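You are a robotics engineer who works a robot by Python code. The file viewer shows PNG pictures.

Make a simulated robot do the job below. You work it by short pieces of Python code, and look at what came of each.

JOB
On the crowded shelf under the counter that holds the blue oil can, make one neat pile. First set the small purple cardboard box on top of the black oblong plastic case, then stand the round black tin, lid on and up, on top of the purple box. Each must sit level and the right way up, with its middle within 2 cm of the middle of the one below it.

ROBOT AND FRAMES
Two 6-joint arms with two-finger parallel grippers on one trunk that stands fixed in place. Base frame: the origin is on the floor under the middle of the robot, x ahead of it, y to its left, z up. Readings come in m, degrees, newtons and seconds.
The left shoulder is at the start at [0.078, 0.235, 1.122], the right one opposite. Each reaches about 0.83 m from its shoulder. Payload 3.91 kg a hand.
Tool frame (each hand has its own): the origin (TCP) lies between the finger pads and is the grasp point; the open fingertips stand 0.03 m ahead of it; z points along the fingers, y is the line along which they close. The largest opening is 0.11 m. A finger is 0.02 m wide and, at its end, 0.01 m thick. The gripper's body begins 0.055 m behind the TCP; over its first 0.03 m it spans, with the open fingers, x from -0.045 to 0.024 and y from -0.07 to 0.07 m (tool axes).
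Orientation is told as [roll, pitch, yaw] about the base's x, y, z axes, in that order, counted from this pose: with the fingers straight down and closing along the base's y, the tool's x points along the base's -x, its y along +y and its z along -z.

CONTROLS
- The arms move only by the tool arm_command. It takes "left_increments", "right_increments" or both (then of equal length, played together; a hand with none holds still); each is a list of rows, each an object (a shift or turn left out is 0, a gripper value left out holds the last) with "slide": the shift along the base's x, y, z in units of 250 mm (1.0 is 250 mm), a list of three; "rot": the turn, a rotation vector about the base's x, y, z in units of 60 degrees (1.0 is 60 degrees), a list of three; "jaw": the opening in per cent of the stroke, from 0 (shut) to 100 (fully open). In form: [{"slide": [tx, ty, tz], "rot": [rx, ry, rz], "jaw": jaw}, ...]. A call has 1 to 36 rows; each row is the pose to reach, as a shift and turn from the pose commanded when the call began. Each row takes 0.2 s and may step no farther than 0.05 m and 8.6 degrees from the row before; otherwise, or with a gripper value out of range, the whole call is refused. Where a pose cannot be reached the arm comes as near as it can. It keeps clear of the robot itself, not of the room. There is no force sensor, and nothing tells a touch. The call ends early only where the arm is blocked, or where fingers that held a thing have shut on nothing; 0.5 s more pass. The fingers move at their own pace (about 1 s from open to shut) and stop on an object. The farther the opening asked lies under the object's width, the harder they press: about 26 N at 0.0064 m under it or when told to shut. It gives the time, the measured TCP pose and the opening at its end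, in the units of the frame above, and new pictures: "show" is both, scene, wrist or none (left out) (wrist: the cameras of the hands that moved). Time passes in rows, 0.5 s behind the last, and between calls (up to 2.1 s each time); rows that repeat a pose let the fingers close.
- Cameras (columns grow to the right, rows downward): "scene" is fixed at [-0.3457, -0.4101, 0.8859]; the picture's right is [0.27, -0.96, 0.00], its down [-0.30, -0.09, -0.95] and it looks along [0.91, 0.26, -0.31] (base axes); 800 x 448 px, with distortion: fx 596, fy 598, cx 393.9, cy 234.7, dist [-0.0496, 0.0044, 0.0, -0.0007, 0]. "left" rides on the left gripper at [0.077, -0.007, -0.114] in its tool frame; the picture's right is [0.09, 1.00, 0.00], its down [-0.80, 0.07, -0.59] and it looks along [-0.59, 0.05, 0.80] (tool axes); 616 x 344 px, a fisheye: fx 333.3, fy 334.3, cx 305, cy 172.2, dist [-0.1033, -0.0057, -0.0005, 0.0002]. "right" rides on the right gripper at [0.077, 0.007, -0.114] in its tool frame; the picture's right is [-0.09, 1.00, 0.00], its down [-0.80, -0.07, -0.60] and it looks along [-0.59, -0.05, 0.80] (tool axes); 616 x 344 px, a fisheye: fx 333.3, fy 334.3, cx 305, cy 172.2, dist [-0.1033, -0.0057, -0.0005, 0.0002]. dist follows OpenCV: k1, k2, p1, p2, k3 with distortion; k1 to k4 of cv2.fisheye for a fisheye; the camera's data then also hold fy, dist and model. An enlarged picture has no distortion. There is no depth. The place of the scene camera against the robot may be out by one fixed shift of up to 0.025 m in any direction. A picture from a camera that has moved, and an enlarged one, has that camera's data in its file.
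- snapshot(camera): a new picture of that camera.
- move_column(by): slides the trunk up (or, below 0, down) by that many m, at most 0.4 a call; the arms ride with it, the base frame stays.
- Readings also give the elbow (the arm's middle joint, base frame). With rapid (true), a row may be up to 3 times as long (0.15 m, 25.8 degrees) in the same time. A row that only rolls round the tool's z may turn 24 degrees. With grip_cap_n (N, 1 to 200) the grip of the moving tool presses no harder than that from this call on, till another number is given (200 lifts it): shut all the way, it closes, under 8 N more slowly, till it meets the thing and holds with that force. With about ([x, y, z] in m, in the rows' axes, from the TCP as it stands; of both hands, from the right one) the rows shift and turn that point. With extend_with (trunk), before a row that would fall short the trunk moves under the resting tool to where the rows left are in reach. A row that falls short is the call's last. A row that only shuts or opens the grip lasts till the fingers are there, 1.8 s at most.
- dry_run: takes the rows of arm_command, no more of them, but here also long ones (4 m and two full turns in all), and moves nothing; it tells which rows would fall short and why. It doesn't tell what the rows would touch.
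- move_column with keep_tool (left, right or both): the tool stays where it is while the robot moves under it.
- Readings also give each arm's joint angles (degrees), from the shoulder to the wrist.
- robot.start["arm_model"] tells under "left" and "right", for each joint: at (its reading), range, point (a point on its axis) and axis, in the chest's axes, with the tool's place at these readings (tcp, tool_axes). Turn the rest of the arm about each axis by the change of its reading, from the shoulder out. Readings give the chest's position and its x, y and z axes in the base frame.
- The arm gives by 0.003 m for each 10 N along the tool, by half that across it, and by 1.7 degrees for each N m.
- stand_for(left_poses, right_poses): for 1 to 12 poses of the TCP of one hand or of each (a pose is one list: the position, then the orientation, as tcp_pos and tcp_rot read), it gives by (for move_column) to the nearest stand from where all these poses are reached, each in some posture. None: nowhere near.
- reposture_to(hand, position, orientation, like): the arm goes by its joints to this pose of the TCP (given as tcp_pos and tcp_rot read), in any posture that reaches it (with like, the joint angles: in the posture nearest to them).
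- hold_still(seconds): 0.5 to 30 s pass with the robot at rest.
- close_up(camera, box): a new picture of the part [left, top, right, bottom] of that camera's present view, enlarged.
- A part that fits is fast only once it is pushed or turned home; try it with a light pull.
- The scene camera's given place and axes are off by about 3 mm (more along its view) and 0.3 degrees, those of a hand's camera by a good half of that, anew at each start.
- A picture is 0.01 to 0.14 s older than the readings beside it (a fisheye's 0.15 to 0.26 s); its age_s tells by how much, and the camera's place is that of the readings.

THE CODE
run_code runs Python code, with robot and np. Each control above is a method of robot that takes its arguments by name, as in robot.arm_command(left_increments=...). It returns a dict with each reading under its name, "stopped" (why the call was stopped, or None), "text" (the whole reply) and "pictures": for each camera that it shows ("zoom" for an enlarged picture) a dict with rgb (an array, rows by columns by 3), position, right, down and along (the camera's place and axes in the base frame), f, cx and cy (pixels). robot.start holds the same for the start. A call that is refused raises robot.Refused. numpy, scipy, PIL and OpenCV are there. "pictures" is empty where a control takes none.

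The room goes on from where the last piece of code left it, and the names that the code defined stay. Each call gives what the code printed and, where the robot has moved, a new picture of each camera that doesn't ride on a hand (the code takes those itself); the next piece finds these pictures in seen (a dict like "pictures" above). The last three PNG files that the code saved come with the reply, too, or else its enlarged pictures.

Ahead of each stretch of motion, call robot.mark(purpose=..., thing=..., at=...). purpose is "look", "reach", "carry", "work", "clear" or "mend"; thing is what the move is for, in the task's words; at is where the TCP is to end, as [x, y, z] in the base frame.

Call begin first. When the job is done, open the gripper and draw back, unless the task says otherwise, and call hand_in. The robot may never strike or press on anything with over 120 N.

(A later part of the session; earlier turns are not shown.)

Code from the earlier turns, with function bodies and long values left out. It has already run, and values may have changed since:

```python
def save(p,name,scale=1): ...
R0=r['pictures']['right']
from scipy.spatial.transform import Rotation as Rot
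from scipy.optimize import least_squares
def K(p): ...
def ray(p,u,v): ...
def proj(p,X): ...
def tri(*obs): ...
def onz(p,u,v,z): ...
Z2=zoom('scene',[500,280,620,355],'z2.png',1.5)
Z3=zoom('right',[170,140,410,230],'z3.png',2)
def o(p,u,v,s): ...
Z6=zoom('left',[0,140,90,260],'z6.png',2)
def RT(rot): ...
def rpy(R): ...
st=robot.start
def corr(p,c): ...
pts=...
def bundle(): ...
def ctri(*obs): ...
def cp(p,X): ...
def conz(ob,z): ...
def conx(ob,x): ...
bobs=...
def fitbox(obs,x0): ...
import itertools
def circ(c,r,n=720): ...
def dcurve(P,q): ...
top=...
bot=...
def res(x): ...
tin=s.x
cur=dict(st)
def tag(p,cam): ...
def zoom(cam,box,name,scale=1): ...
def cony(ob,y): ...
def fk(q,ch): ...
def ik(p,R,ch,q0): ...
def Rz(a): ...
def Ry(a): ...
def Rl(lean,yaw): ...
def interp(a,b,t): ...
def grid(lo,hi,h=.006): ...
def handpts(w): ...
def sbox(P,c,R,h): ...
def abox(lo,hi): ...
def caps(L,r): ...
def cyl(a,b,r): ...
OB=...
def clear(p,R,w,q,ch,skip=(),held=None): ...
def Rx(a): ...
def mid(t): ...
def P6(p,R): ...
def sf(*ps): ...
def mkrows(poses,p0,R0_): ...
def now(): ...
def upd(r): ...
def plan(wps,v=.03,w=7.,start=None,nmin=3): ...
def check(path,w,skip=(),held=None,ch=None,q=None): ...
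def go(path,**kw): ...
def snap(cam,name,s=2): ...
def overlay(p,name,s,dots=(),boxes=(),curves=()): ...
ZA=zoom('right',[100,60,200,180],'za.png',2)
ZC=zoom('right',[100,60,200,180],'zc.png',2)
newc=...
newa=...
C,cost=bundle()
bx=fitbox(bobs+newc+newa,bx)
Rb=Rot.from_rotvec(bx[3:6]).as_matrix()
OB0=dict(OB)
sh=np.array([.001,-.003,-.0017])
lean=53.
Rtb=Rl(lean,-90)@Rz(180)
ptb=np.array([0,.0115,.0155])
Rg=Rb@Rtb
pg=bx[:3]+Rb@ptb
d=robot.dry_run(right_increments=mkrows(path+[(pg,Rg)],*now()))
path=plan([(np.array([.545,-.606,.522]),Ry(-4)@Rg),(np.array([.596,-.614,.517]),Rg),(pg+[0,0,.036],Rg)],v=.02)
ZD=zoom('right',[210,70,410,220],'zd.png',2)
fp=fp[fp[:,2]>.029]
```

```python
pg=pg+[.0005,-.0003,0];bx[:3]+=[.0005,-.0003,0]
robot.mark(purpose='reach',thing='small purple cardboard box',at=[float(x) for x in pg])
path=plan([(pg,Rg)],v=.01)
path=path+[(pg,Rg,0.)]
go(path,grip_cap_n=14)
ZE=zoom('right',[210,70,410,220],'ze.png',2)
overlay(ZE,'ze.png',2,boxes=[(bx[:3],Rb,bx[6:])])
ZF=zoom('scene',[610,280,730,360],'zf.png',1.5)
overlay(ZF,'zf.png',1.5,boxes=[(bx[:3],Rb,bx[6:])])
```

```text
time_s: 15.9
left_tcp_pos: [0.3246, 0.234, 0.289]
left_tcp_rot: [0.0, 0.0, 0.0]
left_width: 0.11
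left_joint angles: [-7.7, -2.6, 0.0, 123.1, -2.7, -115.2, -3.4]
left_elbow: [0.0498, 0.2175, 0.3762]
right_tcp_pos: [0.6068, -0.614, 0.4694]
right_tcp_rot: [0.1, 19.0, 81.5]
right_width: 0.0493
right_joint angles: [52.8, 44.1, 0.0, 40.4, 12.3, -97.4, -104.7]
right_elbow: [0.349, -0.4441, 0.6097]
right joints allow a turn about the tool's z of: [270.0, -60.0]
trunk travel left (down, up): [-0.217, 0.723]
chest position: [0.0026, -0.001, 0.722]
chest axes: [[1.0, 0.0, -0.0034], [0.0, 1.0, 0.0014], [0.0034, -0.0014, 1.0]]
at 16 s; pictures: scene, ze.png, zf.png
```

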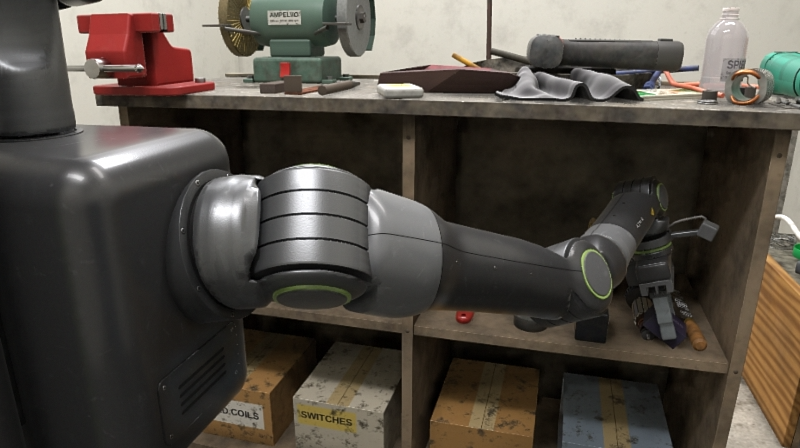

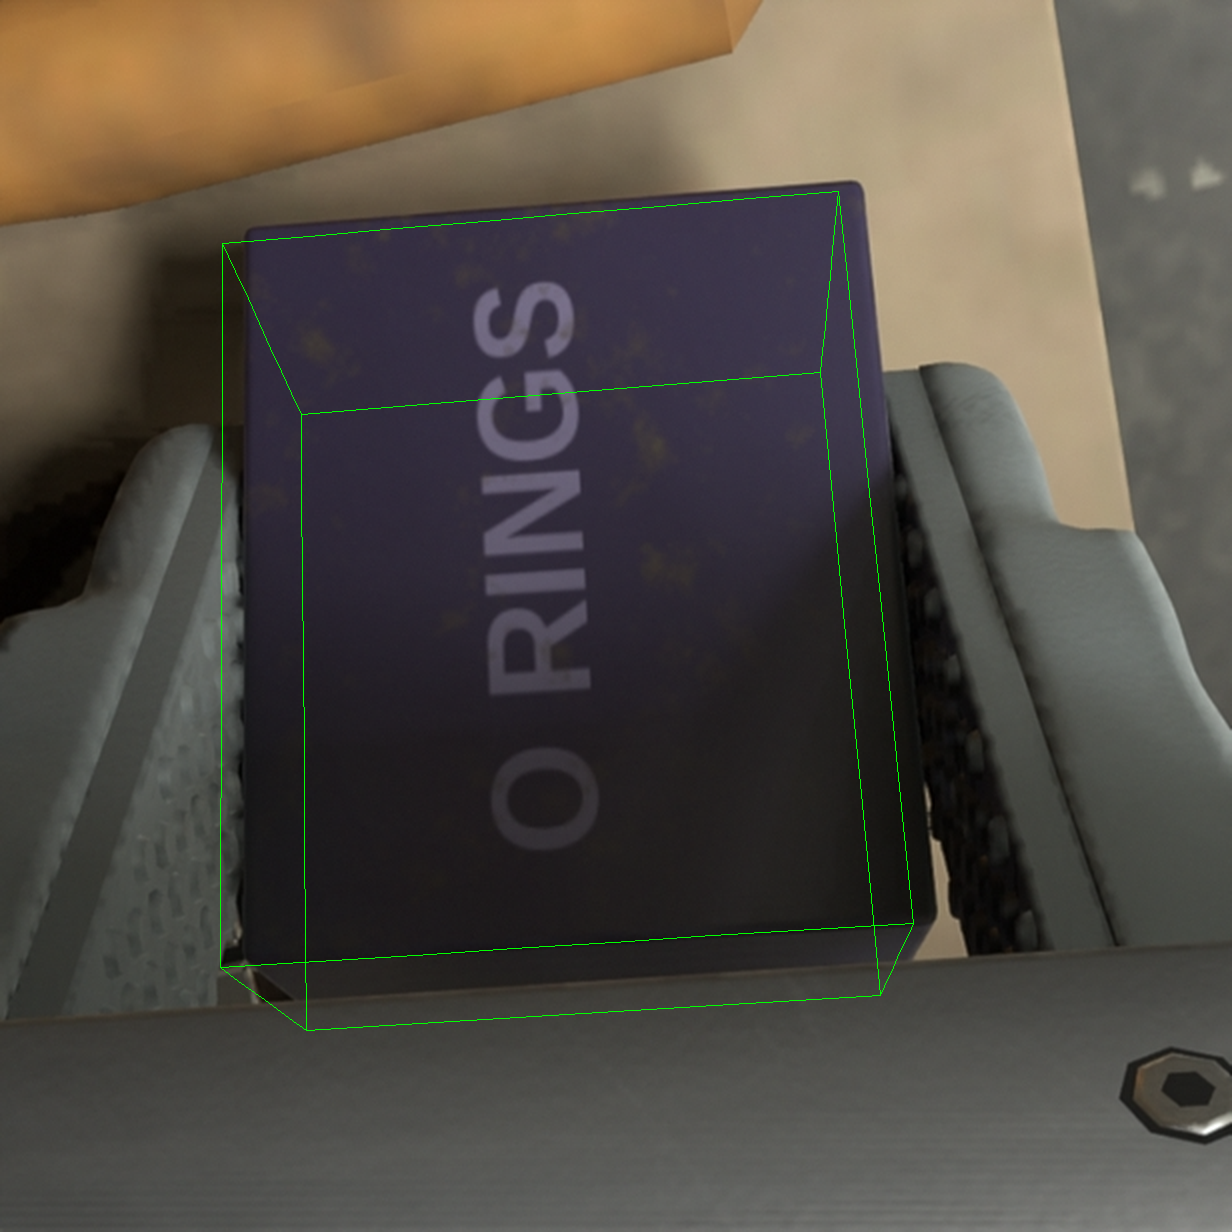

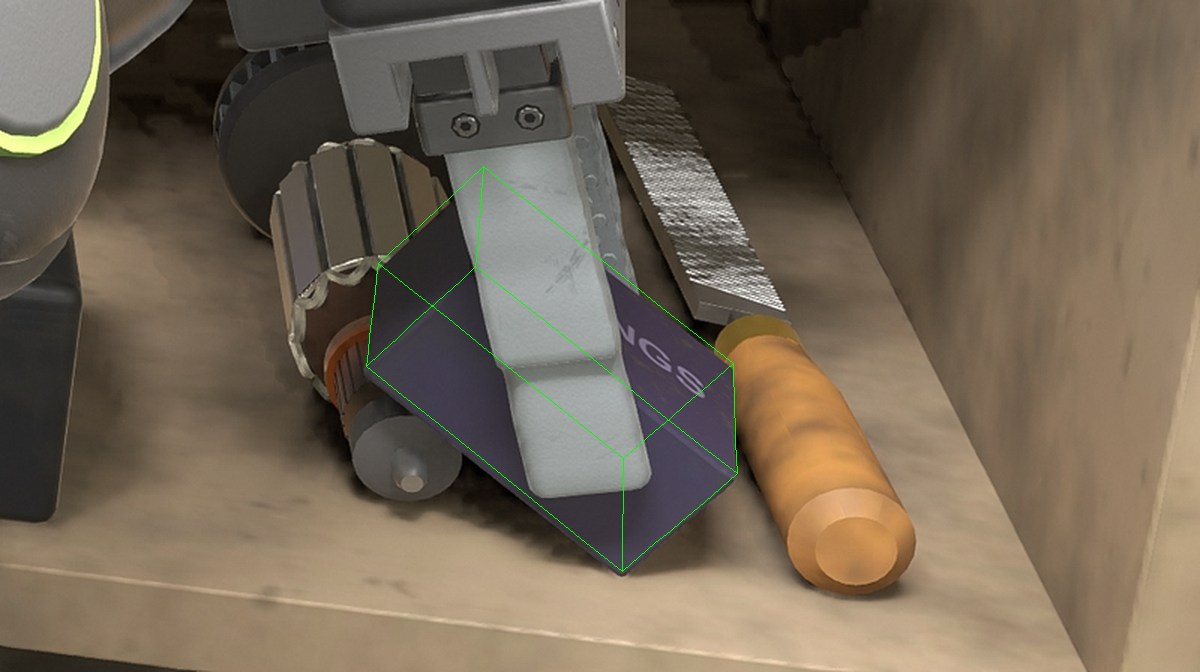

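```python
p,R=now()
ob=[((-1,-1,1),o(ZE,863,179,2)),((1,-1,1),o(ZE,244,229,2)),((1,1,1),o(ZE,243,958,2)),((-1,1,1),o(ZE,936,914,2))]
s=least_squares(lambda x:np.concatenate([cp(pp_,x+Rb@(np.array(sg)*bx[6:]/2))[0]-[u,v] for sg,(pp_,u,v) in ob]),bx[:3],x_scale=.001)
print(s.x,s.fun.round(1))
b_in_t=R.T@(s.x-p);Rb_in_t=R.T@Rb;print(b_in_t,Rb.T@(p-s.x))
zs=.4205
cb=np.array([conz(o(Z6,*uv,2),zs) for uv in [(334,363),(484,510),(200,354)]]+[conz(o(Z3,*uv,2),zs) for uv in [(774,568),(613,579)]]);print(cb)
ct=np.array([conz(o(Z2,*uv,1.5),.470) for uv in [(754,292),(1042,317),(1014,143),(749,118)]]);print(ct,ct.mean(0))
casec=np.array([.6085,-.501,.470])
Rp=Rz(90)@Rb_in_t.T;pp=casec+[0,0,bx[8]/2]-Rp@b_in_t;print(pp,rpy(Rp))
heldb=grid(-bx[6:]/2,bx[6:]/2,.004)@Rb_in_t.T+b_in_t
def mid(t): return interp((p,R),(pp,Rp),t)[1]
wps=[(p+[-.003,-.002,.024],R),(np.array([.582,-.605,.507]),mid(.2)),(np.array([.562,-.572,.514]),mid(.55)),(np.array([.572,-.525,.516]),mid(.88)),(pp+[-.006,0,.014],Rp)]
path=plan(wps,v=.016,w=7)
check(path,.05,skip=('box',),held=heldb)
print(robot.dry_run(right_increments=mkrows(path+[(pp,Rp)],*now()))['text'])
```

```text
[ 0.60574171 -0.61699475  0.44967146] [-0.8 -0.2 -0.7  1.4 -0.4 -0.3  1.7 -0.8]
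[-0.00347459  0.00056968  0.01966994] [0.00056322 0.01354985 0.0146761 ]
[[ 0.5688 -0.4771  0.4205]
 [ 0.6474 -0.4782  0.4205]
 [ 0.5687 -0.5262  0.4205]
 [ 0.5696 -0.4764  0.4205]
 [ 0.5695 -0.5256  0.4205]]
[[ 0.5691 -0.4766  0.47  ]
 [ 0.5722 -0.5257  0.47  ]
 [ 0.6496 -0.5253  0.47  ]
 [ 0.6483 -0.4767  0.47  ]] [ 0.6098   -0.501075  0.47    ]
[ 0.59495015 -0.50043678  0.49936539] [   0.33194734   52.72281431 -179.49075615]
[ 0.607 -0.614  0.471] [  53.   44.    0.   39.   12.  -97. -105.] 0.0 [(-0.001, 'held', 'rot2'), (0.001, 'held', 'rot1'), (0.003, 'held', 'shelf')]
[ 0.606 -0.615  0.477] [  54.   44.    0.   39.   12.  -97. -105.] 0.0 [(0.0, 'held', 'rot2'), (0.007, 'held', 'rot1'), (0.008, 'held', 'file')]
[ 0.605 -0.616  0.486] [  54.   45.    0.   40.   12.  -98. -106.] 0.0 [(0.008, 'held', 'rot2'), (0.013, 'held', 'file'), (0.015, 'fing', 'rot2')]
[ 0.603 -0.616  0.494] [  54.   45.    0.   42.   13. -100. -106.] 0.0 [(0.015, 'held', 'rot2'), (0.017, 'held', 'file'), (0.019, 'fing', 'rot2')]
[ 0.597 -0.614  0.5  ] [  50.   46.    0.   50.   15. -102. -107.] 0.0 [(0.021, 'held', 'rot2'), (0.022, 'fing', 'rot2'), (0.023, 'held', 'file')]
[ 0.589 -0.61   0.504] [  44.   48.    0.   61.   18. -102. -110.] 0.0 [(0.023, 'fing', 'rot2'), (0.026, 'held', 'rot2'), (0.027, 'held', 'rot1')]
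[ 0.582 -0.605  0.507] [  39.   50.    0.   69.   22. -100. -113.] 0.0 [(0.018, 'body', 'spout'), (0.026, 'fing', 'rot2'), (0.028, 'held', 'rot1')]
[ 0.577 -0.6    0.509] [  35.   52.    0.   75.   25.  -98. -116.] 0.0 [(0.008, 'body', 'spout'), (0.027, 'held', 'rot1'), (0.029, 'held', 'rot2')]
[ 0.572 -0.595  0.511] [  31.   53.    0.   81.   27.  -96. -118.] 0.0 [(0.004, 'body', 'spout'), (0.027, 'held', 'rot1'), (0.029, 'held', 'rot2')]
[ 0.567 -0.589  0.512] [  28.   55.    0.   85.   30.  -92. -121.] 0.0 [(0.013, 'body', 'spout'), (0.026, 'held', 'rot1'), (0.03, 'held', 'rot2')]
[ 0.564 -0.582  0.513] [  24.   57.    0.   89.   33.  -89. -123.] 0.0 [(0.019, 'body', 'spout'), (0.028, 'held', 'rot1'), (0.031, 'held', 'case')]
[ 0.562 -0.575  0.514] [  21.   58.    0.   92.   35.  -84. -126.] 0.0 [(0.021, 'body', 'spout'), (0.027, 'held', 'case'), (0.029, 'held', 'rot1')]
[ 0.562 -0.568  0.514] [  19.   60.    0.   95.   37.  -80. -130.] 0.0 [(0.019, 'body', 'spout'), (0.023, 'held', 'case'), (0.027, 'fing', 'case')]
[ 0.563 -0.56   0.515] [  17.   61.    0.   97.   39.  -75. -134.] 0.0 [(0.02, 'body', 'spout'), (0.02, 'held', 'case'), (0.022, 'fing', 'case')]
[ 0.565 -0.551  0.515] [  15.   62.    0.   98.   41.  -70. -138.] 0.0 [(0.017, 'held', 'case'), (0.02, 'fing', 'case'), (0.026, 'body', 'spout')]
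[ 0.567 -0.541  0.516] [  13.   62.    0.   99.   43.  -66. -143.] 0.0 [(0.014, 'held', 'case'), (0.02, 'fing', 'case'), (0.036, 'body', 'spout')]
[ 0.57  -0.532  0.516] [  12.   63.    0.  100.   45.  -62. -149.] 0.0 [(0.014, 'held', 'case'), (0.02, 'fing', 'case'), (0.041, 'held', 'rot1')]
[ 0.573 -0.523  0.516] [  11.   62.    0.  100.   47.  -59. -154.] 0.0 [(0.014, 'held', 'case'), (0.02, 'fing', 'case'), (0.045, 'held', 'rot2')]
[ 0.577 -0.515  0.515] [  11.   62.    0.   99.   49.  -57. -159.] 0.0 [(0.014, 'held', 'case'), (0.019, 'fing', 'case'), (0.048, 'held', 'rot2')]
[ 0.582 -0.509  0.515] [  12.   61.    0.   99.   50.  -56. -163.] 0.0 [(0.014, 'held', 'case'), (0.018, 'fing', 'case'), (0.049, 'body', 'spout')]
[ 0.586 -0.504  0.514] [  12.   60.    0.   98.   51.  -55. -166.] 0.0 [(0.014, 'held', 'case'), (0.017, 'fing', 'case'), (0.047, 'body', 'spout')]
[ 0.588 -0.501  0.513] [  13.   60.    0.   98.   52.  -54. -168.] 0.0 [(0.014, 'held', 'case'), (0.017, 'fing', 'case'), (0.045, 'held', 'can')]
[ 0.589 -0.5    0.513] [  13.   60.    0.   98.   52.  -54. -168.] 0.0 [(0.014, 'held', 'case'), (0.017, 'fing', 'case'), (0.045, 'held', 'can')]
every row is in reach
at 16 s; pictures: scene
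```

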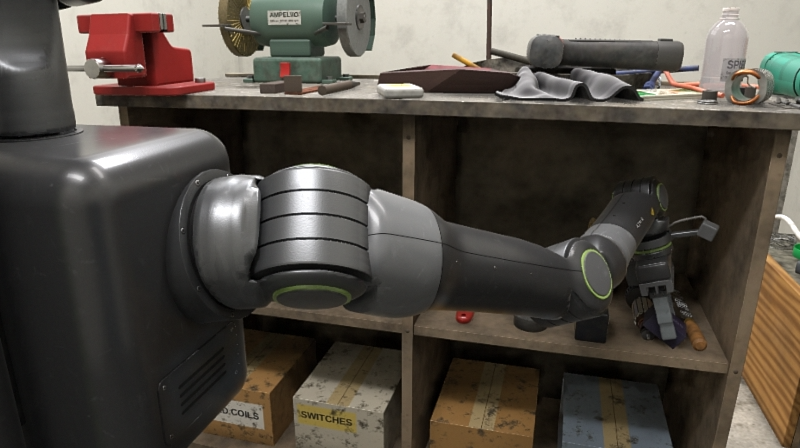

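```python
wps=[(p+[-.003,-.003,.024],R),(np.array([.572,-.613,.506]),mid(.18)),(np.array([.550,-.588,.513]),mid(.55)),(np.array([.566,-.530,.516]),mid(.88)),(pp+[-.004,0,.013],Rp)]
path=plan(wps,v=.02,w=7)
q=np.array(cur['right_joint angles']);ch=np.array(cur['chest position']);mins={}
for a,b in path:
    q,e=ik(a,b,ch,q)
    for dd,k,n in clear(a,b,.05,q,ch,('box',),heldb): mins[n]=min(mins.get(n,9),dd)
print(len(path),mins)
t=robot.dry_run(right_increments=mkrows(path+[(pp,Rp)],*now()))['text'];print(t)
if t.startswith('every') and min(mins['spout'],mins['wall'],mins['top'])>=.018 and mins['case']>=.01:
    robot.mark(purpose='carry',thing='small purple cardboard box',at=[float(x) for x in pp])
    go(path)
    R3=snap('right','r3.png')
    p,R=now()
    ZG=zoom('right',[200,50,420,220],'zg.png',2)
    overlay(ZG,'zg.png',2,boxes=[(p+R@b_in_t,R@Rb_in_t,bx[6:]),(casec-[0,0,.025],np.eye(3),np.array([.079,.049,.05]))])
```

```text
24 {'rot2': -0.001, 'rot1': 0.002, 'shelf': 0.003, 'file': 0.006, 'spout': 0.015, 'wall': 0.021, 'can': 0.034, 'rot3': 0.042, 'case': 0.013, 'top': 0.048, 'tin': 0.053, 'brush': 0.141, 'div': 0.213}
every row is in reach
at 16 s; pictures: scene
```

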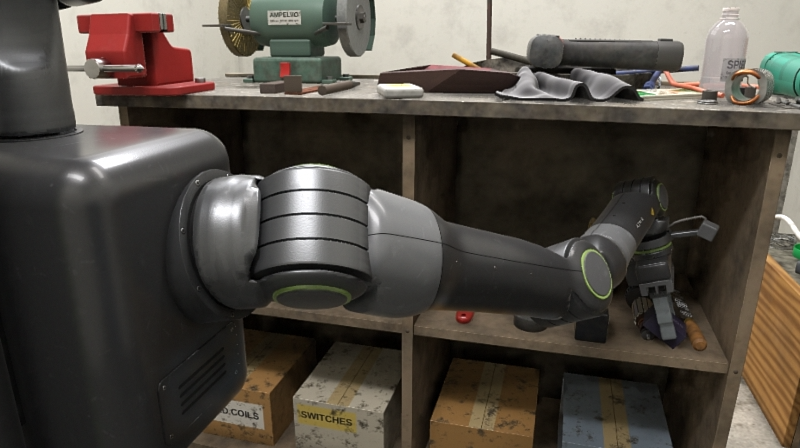

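```python
_hp=handpts
def handpts(w):
    d=_hp(w);d['body']=np.vstack([grid([-.026,-.068,-.105],[.026,.068,-.055]),grid([-.046,-.035,-.115],[-.024,.035,-.062])]);return d
wps=[(p+[-.003,-.003,.024],R),(np.array([.570,-.615,.505]),mid(.18)),(np.array([.548,-.590,.513]),mid(.55)),(np.array([.566,-.530,.516]),mid(.88)),(pp+[-.004,0,.013],Rp)]
path=plan(wps,v=.02,w=7)
def summ(path,w,skip=(),held=None):
    q=np.array(cur['right_joint angles']);ch=np.array(cur['chest position']);mins={}
    for x in path:
        q,e=ik(x[0],x[1],ch,q)
        for dd,k,n in clear(x[0],x[1],x[2] if len(x)>2 else w,q,ch,skip,held): mins[n]=min(mins.get(n,9),dd)
    print(len(path),mins,q.round(0));return mins
mins=summ(path,.05,('box',),heldb)
t=robot.dry_run(right_increments=mkrows(path+[(pp,Rp)],*now()))['text'];print(t)
if t.startswith('every') and min(mins['spout'],mins['wall'],mins['top'])>=.018 and mins['case']>=.01:
    robot.mark(purpose='carry',thing='small purple cardboard box',at=[float(x) for x in pp])
    go(path)
    R3=snap('right','r3.png')
    p,R=now()
    ZG=zoom('right',[200,50,420,220],'zg.png',2)
    overlay(ZG,'zg.png',2,boxes=[(p+R@b_in_t,R@Rb_in_t,bx[6:]),(casec-[0,0,.025],np.eye(3),np.array([.079,.049,.05]))])
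```

```text
24 {'rot2': -0.001, 'rot1': 0.002, 'shelf': 0.003, 'file': 0.006, 'spout': 0.015, 'wall': 0.021, 'rot3': 0.045, 'can': 0.043, 'case': 0.013, 'top': 0.049, 'tin': 0.053, 'brush': 0.147, 'div': 0.215} [  13.   59.    0.   97.   52.  -55. -169.]
every row is in reach
at 16 s; pictures: scene
```

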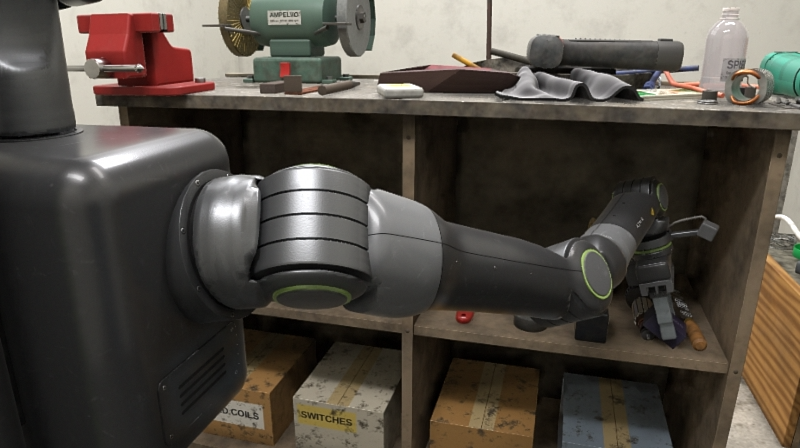

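```python
q=np.array(cur['right_joint angles']);ch=np.array(cur['chest position'])
for a,b in [now()]+path:
    q,e=ik(a,b,ch,q);print(a.round(3),[c for c in clear(a,b,.05,q,ch,('box',),heldb) if c[2]=='spout'][:2])
```

```text
[ 0.607 -0.614  0.469] [(0.014, 'fore', 'spout'), (0.032, 'wrist', 'spout')]
[ 0.607 -0.614  0.472] [(0.015, 'fore', 'spout'), (0.033, 'wrist', 'spout')]
[ 0.606 -0.615  0.479] [(0.02, 'fore', 'spout'), (0.036, 'wrist', 'spout')]
[ 0.605 -0.617  0.488] [(0.028, 'fore', 'spout'), (0.041, 'body', 'spout')]
[ 0.602 -0.617  0.495] [(0.033, 'fore', 'spout'), (0.04, 'body', 'spout')]
[ 0.591 -0.617  0.5  ] [(0.039, 'body', 'spout'), (0.041, 'fore', 'spout')]
[ 0.577 -0.616  0.503] [(0.032, 'body', 'spout'), (0.044, 'wrist', 'spout')]
[ 0.568 -0.615  0.506] [(0.032, 'body', 'spout'), (0.049, 'wrist', 'spout')]
[ 0.563 -0.613  0.507] [(0.032, 'body', 'spout'), (0.055, 'wrist', 'spout')]
[ 0.558 -0.609  0.509] [(0.028, 'body', 'spout'), (0.061, 'wrist', 'spout')]
[ 0.554 -0.605  0.51 ] [(0.033, 'body', 'spout'), (0.067, 'wrist', 'spout')]
[ 0.55  -0.6    0.511] [(0.041, 'body', 'spout'), (0.072, 'wrist', 'spout')]
[ 0.549 -0.595  0.512] [(0.044, 'body', 'spout'), (0.077, 'fing', 'spout')]
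[ 0.548 -0.589  0.513] [(0.044, 'body', 'spout'), (0.075, 'fing', 'spout')]
[ 0.549 -0.581  0.514] [(0.04, 'body', 'spout'), (0.071, 'fing', 'spout')]
[ 0.551 -0.57   0.515] [(0.037, 'body', 'spout'), (0.068, 'fing', 'spout')]
[ 0.555 -0.558  0.515] [(0.038, 'body', 'spout'), (0.064, 'fing', 'spout')]
[ 0.56  -0.546  0.516] [(0.044, 'body', 'spout'), (0.062, 'fing', 'spout')]
[ 0.564 -0.534  0.516] [(0.05, 'body', 'spout'), (0.061, 'fing', 'spout')]
[ 0.569 -0.524  0.516] [(0.052, 'body', 'spout'), (0.062, 'fing', 'spout')]
[ 0.576 -0.516  0.515] [(0.051, 'body', 'spout'), (0.061, 'fing', 'spout')]
[ 0.582 -0.509  0.514] [(0.048, 'body', 'spout'), (0.06, 'fing', 'spout')]
[ 0.587 -0.504  0.513] [(0.046, 'body', 'spout'), (0.059, 'fing', 'spout')]
[ 0.59  -0.501  0.513] [(0.045, 'body', 'spout'), (0.058, 'cam', 'spout')]
[ 0.591 -0.5    0.512] [(0.044, 'body', 'spout'), (0.057, 'cam', 'spout')]
at 16 s; pictures: none, as the robot has not moved
```

```python
robot.mark(purpose='carry',thing='small purple cardboard box',at=[float(x) for x in pp])
go(path)
R3=snap('right','r3.png')
p,R=now()
ZG=zoom('right',[200,50,420,220],'zg.png',2)
overlay(ZG,'zg.png',2,boxes=[(p+R@b_in_t,R@Rb_in_t,bx[6:]),(casec-[0,0,.025],np.eye(3),np.array([.079,.049,.05]))])
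```

```text
time_s: 21.2
left_tcp_pos: [0.3245, 0.2341, 0.2887]
left_tcp_rot: [0.0, 0.0, 0.0]
left_width: 0.11
left_joint angles: [-7.7, -2.5, 0.0, 122.9, -2.6, -115.1, -3.3]
left_elbow: [0.051, 0.2233, 0.3738]
right_tcp_pos: [0.5901, -0.5006, 0.5129]
right_tcp_rot: [-0.1, 52.7, 179.9]
right_width: 0.0492
right_joint angles: [12.8, 59.8, 0.0, 98.3, 51.5, -54.4, -167.3]
right_elbow: [0.1556, -0.5361, 0.559]
right joints allow a turn about the tool's z of: [340.0, 0.0]
trunk travel left (down, up): [-0.217, 0.723]
chest position: [0.0026, -0.0012, 0.7214]
chest axes: [[1.0, 0.0, -0.0026], [0.0, 1.0, 0.0016], [0.0026, -0.0016, 1.0]]
at 21 s; pictures: scene, r3.png, zg.png
```

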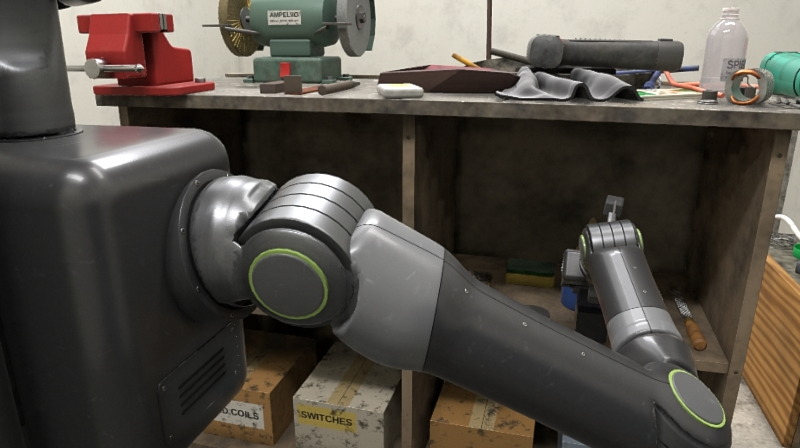

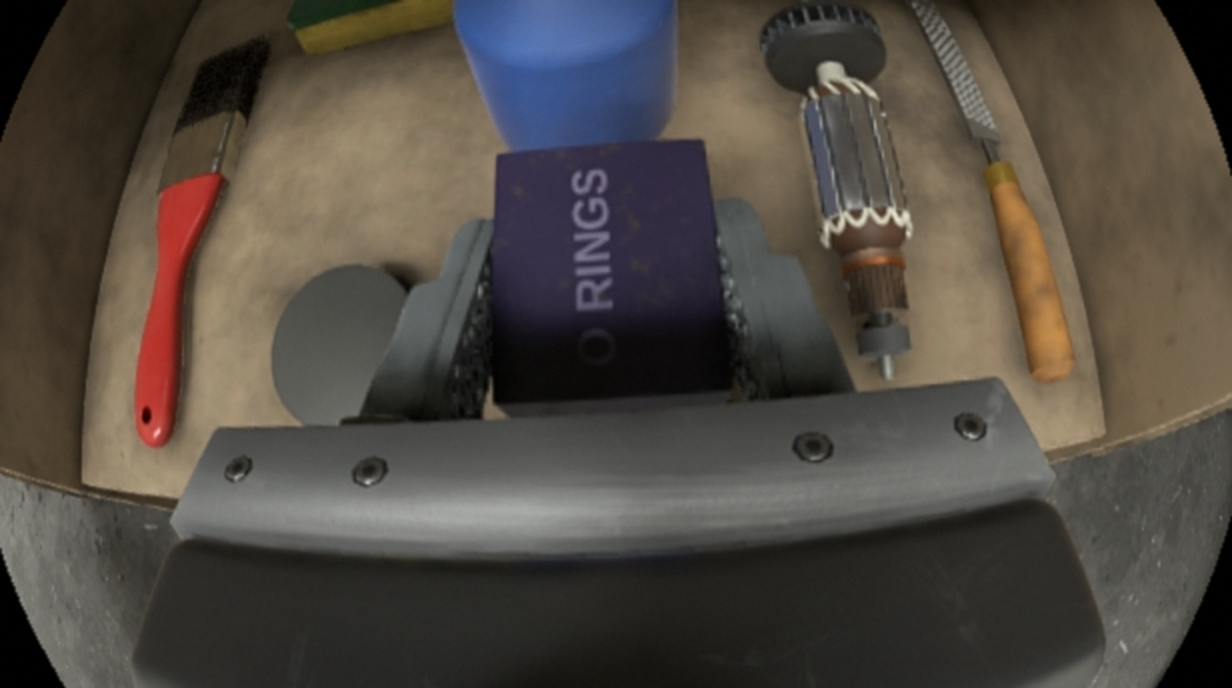

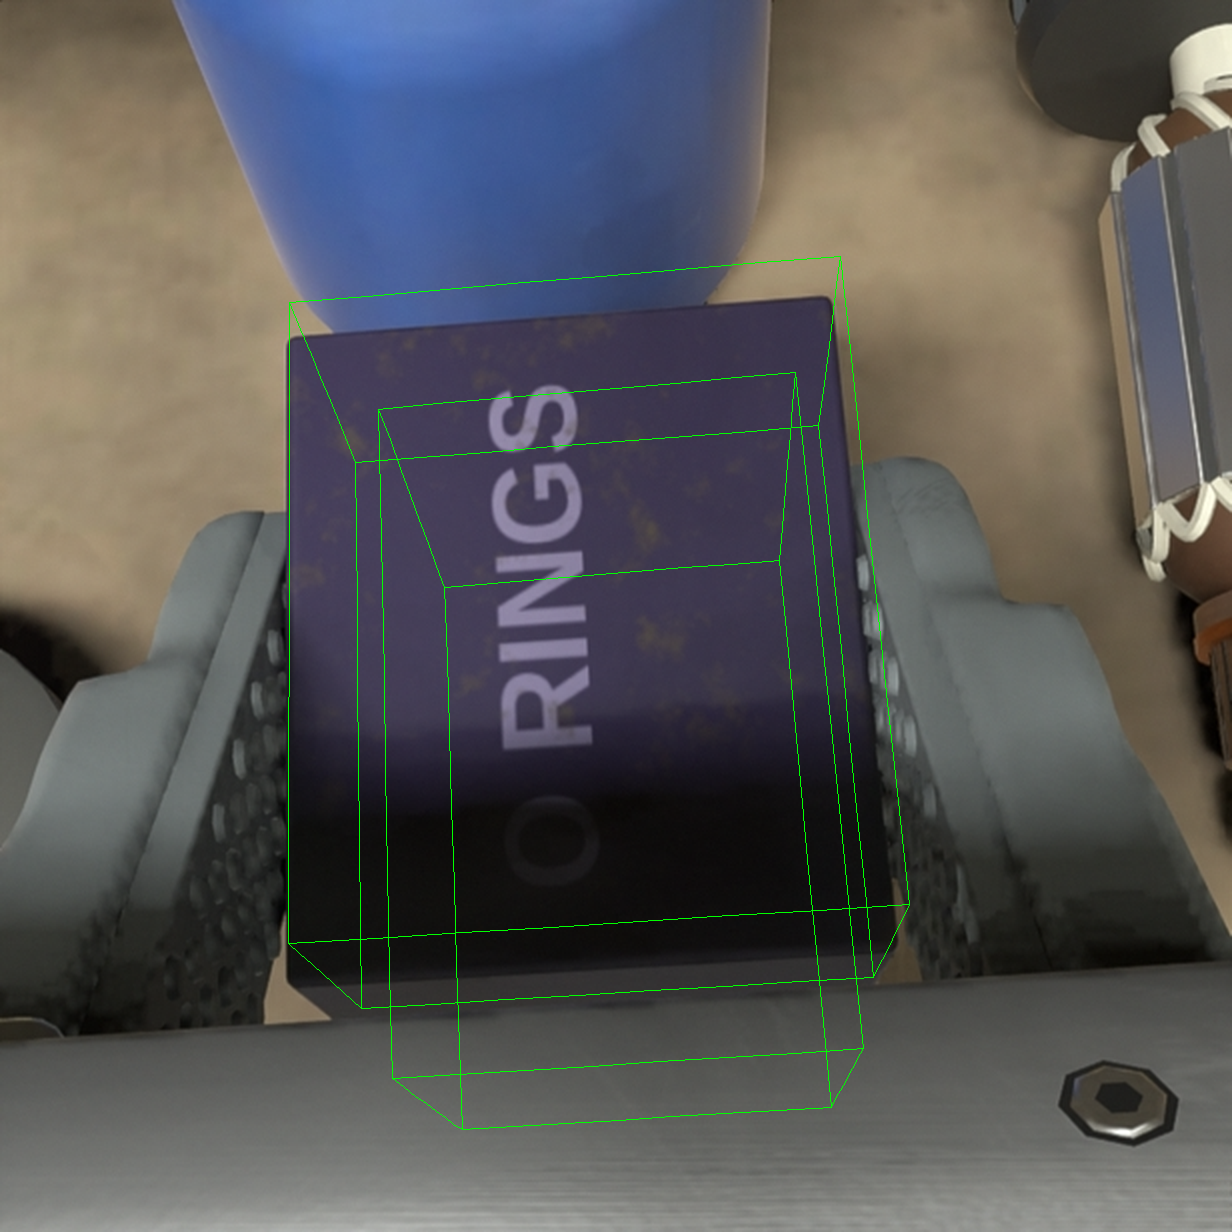

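```python
def camrel(z,p,rot):
    R=RT(rot);print((R.T@(z['position']-np.array(p))).round(4),(R.T@z['along']).round(4),(R.T@z['right']).round(4),z['f'],z['cx'],z['cy'])
camrel(R0,st['right_tcp_pos'],st['right_tcp_rot'])
camrel(ZA,[0.4601, -0.5863, 0.5349],[-12.0, 15.7, 77.8])
camrel(ZC,[0.4603, -0.5852, 0.5351],[-12.0, 15.7, 77.7])
camrel(ZD,[0.6078, -0.6162, 0.5053],[-0.1, 19.6, 81.4])
camrel(ZE,[0.6068, -0.614, 0.4694],[0.1, 19.0, 81.5])
camrel(ZG,cur['right_tcp_pos'],cur['right_tcp_rot']);camrel(R3,cur['right_tcp_pos'],cur['right_tcp_rot'])
for z,uv in((ZE,(863,179)),(ZG,(832,295)),(ZE,(244,229)),(ZG,(286,338))): print((uv[0]/2-z['cx'])/z['f'],(uv[1]/2-z['cy'])/z['f'])
ZH=zoom('right',[50,110,220,240],'zh.png',2)
ZI=zoom('right',[400,120,560,230],'zi.png',2)
print('hole',cp(ZH,ctri(*pts['hole'])[0])*2,'shaft',cp(ZI,ctri(*pts['shaft'])[0])*2)
s=least_squares(lambda x:[dcurve(cp(p_,circ(x[:3],x[3])),np.array([u,v])) for p_,u,v in top]+[dcurve(cp(p_,circ([x[0],x[1],x[5]],x[4])),np.array([u,v])) for p_,u,v in bot],tin,x_scale=.001);tin=s.x;print(tin.round(4))
overlay(ZH,'zh.png',2,curves=[circ(tin[:3],tin[3])])
ZJ=zoom('scene',[550,270,630,350],'zj.png',1.5)
overlay(ZJ,'zj.png',1.5,boxes=[(p+R@b_in_t,R@Rb_in_t,bx[6:]),(casec-[0,0,.025],np.eye(3),np.array([.079,.049,.05]))])
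```

```text
[ 0.0779  0.0059 -0.1135] [-0.5928 -0.0507  0.8037] [-8.480e-02  9.964e-01  4.000e-04] 333.3 305.0 172.2
[ 0.0758  0.0089 -0.1142] [-0.5908 -0.0513  0.8051] [-8.700e-02  9.962e-01 -4.000e-04] 1285.0 1039.5 573.0
[ 0.0772  0.0087 -0.1146] [-0.591  -0.0486  0.8052] [-0.085   0.9963 -0.0021] 1285.0 1039.5 573.0
[ 0.076   0.0081 -0.1132] [-0.5926 -0.0523  0.8038] [-0.0897  0.996  -0.0014] 940.5 291.0 394.4
[ 0.0777  0.008  -0.1136] [-0.5917 -0.0534  0.8044] [-9.050e-02  9.959e-01 -4.000e-04] 940.5 291.0 394.4
[ 0.0744  0.0071 -0.1144] [-0.5913 -0.053   0.8048] [-8.830e-02  9.961e-01  7.000e-04] 829.1 292.1 416.2
[ 0.0744  0.0071 -0.1144] [-0.5913 -0.053   0.8048] [-8.830e-02  9.961e-01  7.000e-04] 333.3 305.0 172.2
0.1493886230728336 -0.32418926103136625
0.14943915088650342 -0.3240863587022072
-0.1796916533758639 -0.2976076555023923
-0.17983355445663976 -0.2981546254975274
hole [[305.27732348 801.6554109 ]] shaft [[248.12114914 679.45951777]]
[ 0.6085 -0.4037  0.4422  0.0306  0.0286  0.4203]
at 21 s; pictures: zi.png, zh.png, zj.png
```

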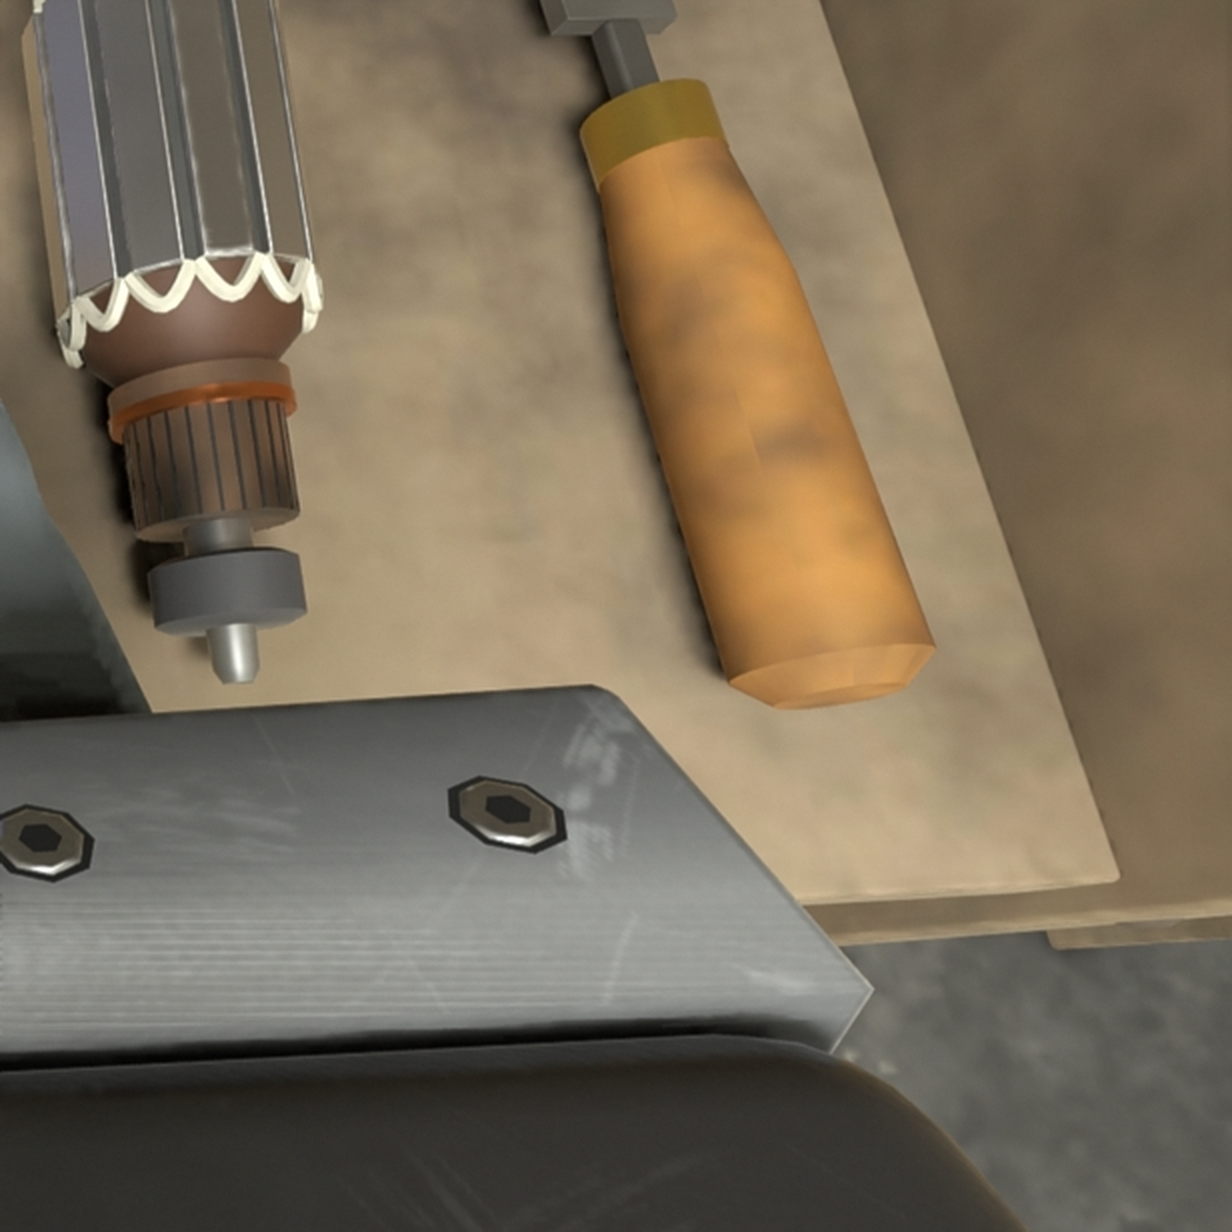

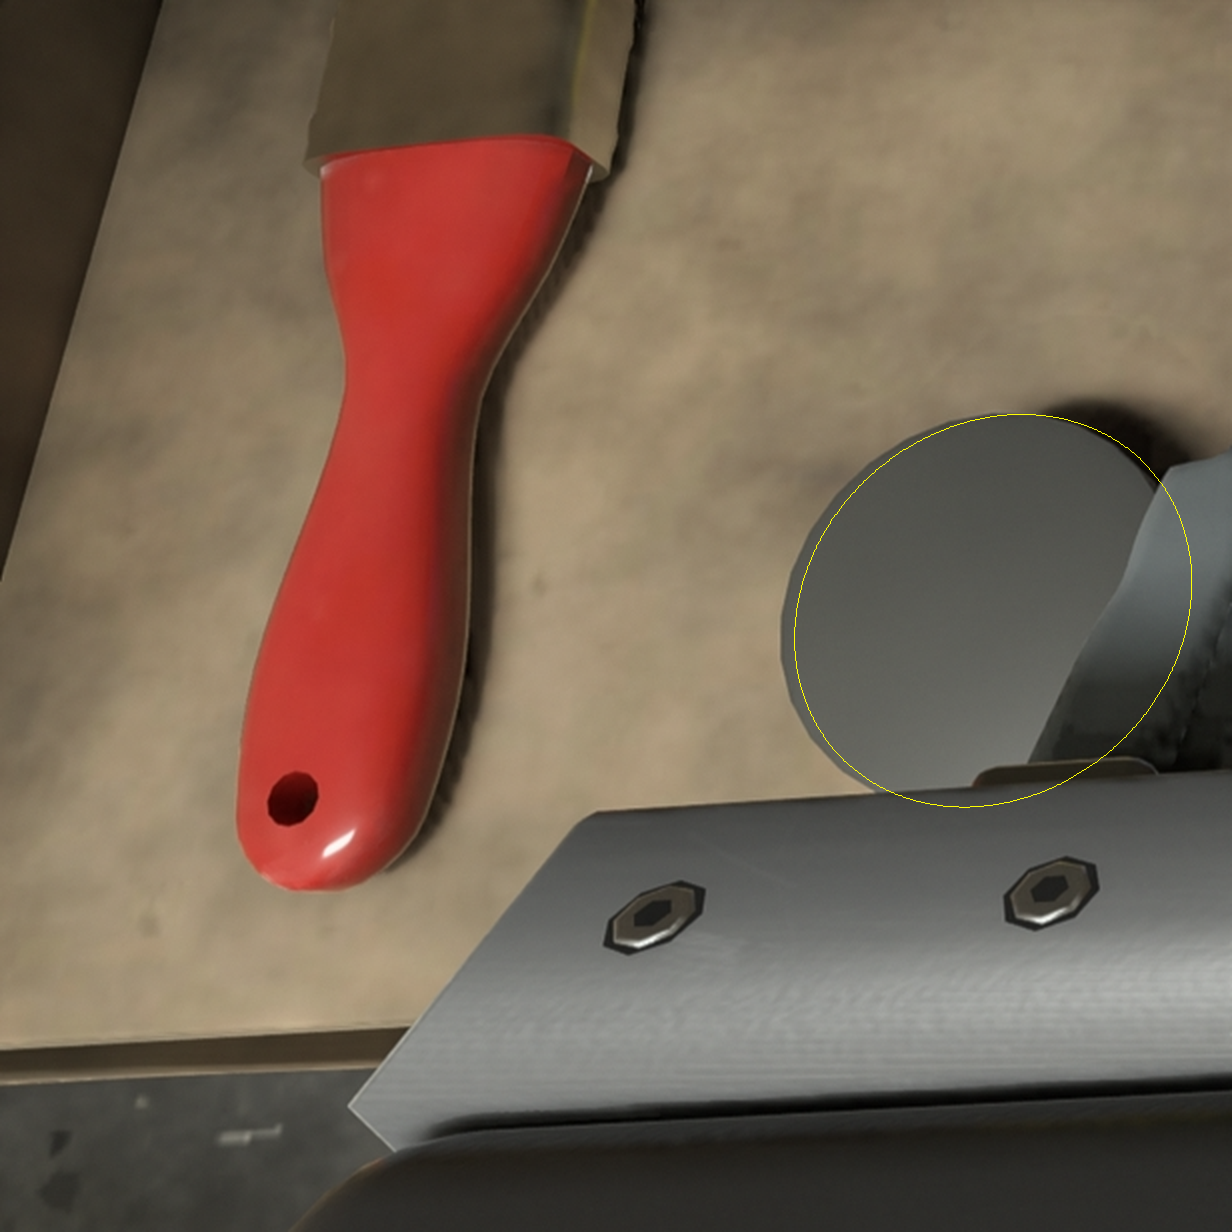

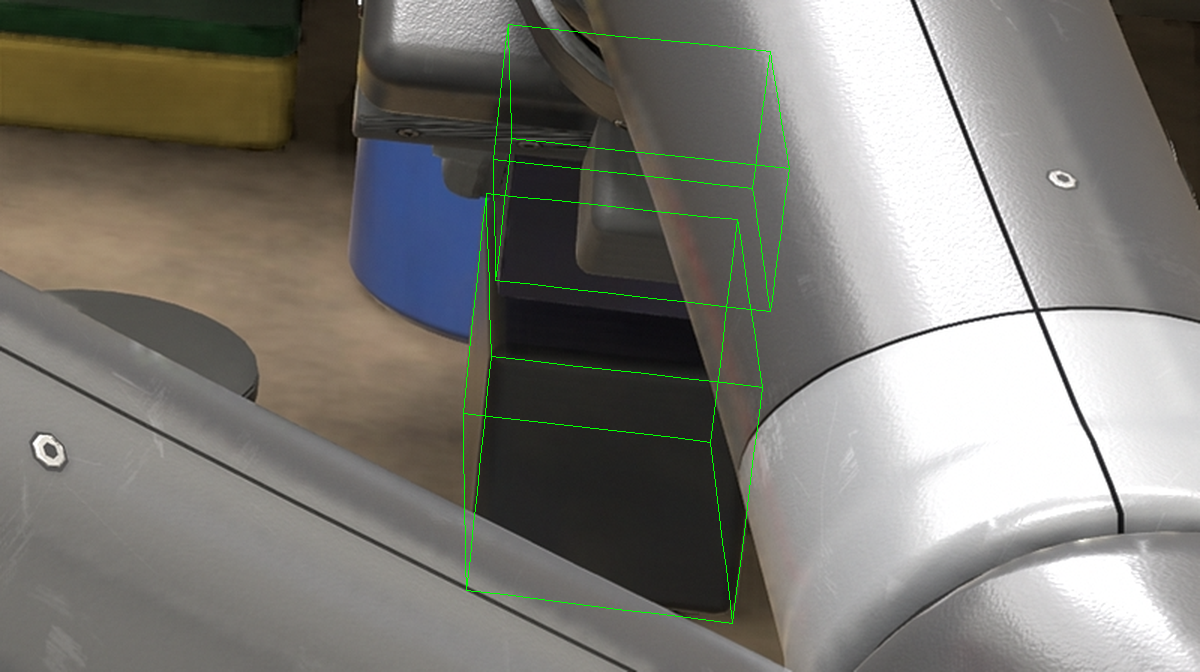

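```python
p,R=now();pt=p+[.0075,.0008,-.0114]
robot.mark(purpose='carry',thing='small purple cardboard box',at=[float(x) for x in pt])
go(plan([(p+[.006,.0007,-.005],R),(pt,R)],v=.005))
ZK=zoom('right',[200,50,420,220],'zk.png',2)
ZL=zoom('scene',[550,270,630,350],'zl.png',1.5)
im=ZL['rgb'].astype(float);ZL2=dict(ZL);ZL2['rgb']=(255*(im/255)**.55).astype(np.uint8);save(ZL2,'zl0.png',1.5)
overlay(ZL2,'zl.png',1.5,boxes=[(casec+[0,0,bx[8]/2],Rz(90),bx[6:])])
```

```text
time_s: 22.2
left_tcp_pos: [0.3244, 0.2343, 0.2888]
left_tcp_rot: [0.0, 0.0, 0.0]
left_width: 0.11
left_joint angles: [-7.7, -2.5, 0.0, 122.9, -2.6, -115.1, -3.3]
left_elbow: [0.051, 0.2233, 0.3738]
right_tcp_pos: [0.598, -0.5003, 0.5035]
right_tcp_rot: [0.1, 52.7, -179.8]
right_width: 0.0492
right_joint angles: [13.8, 57.4, 0.0, 96.5, 50.1, -54.6, -169.2]
right_elbow: [0.1667, -0.5269, 0.544]
right joints allow a turn about the tool's z of: [340.0, 0.0]
trunk travel left (down, up): [-0.217, 0.723]
chest position: [0.0023, -0.0008, 0.7216]
chest axes: [[1.0, 0.0, -0.002], [0.0, 1.0, 0.001], [0.002, -0.001, 1.0]]
at 22 s; pictures: scene, zk.png, zl0.png, zl.png
```

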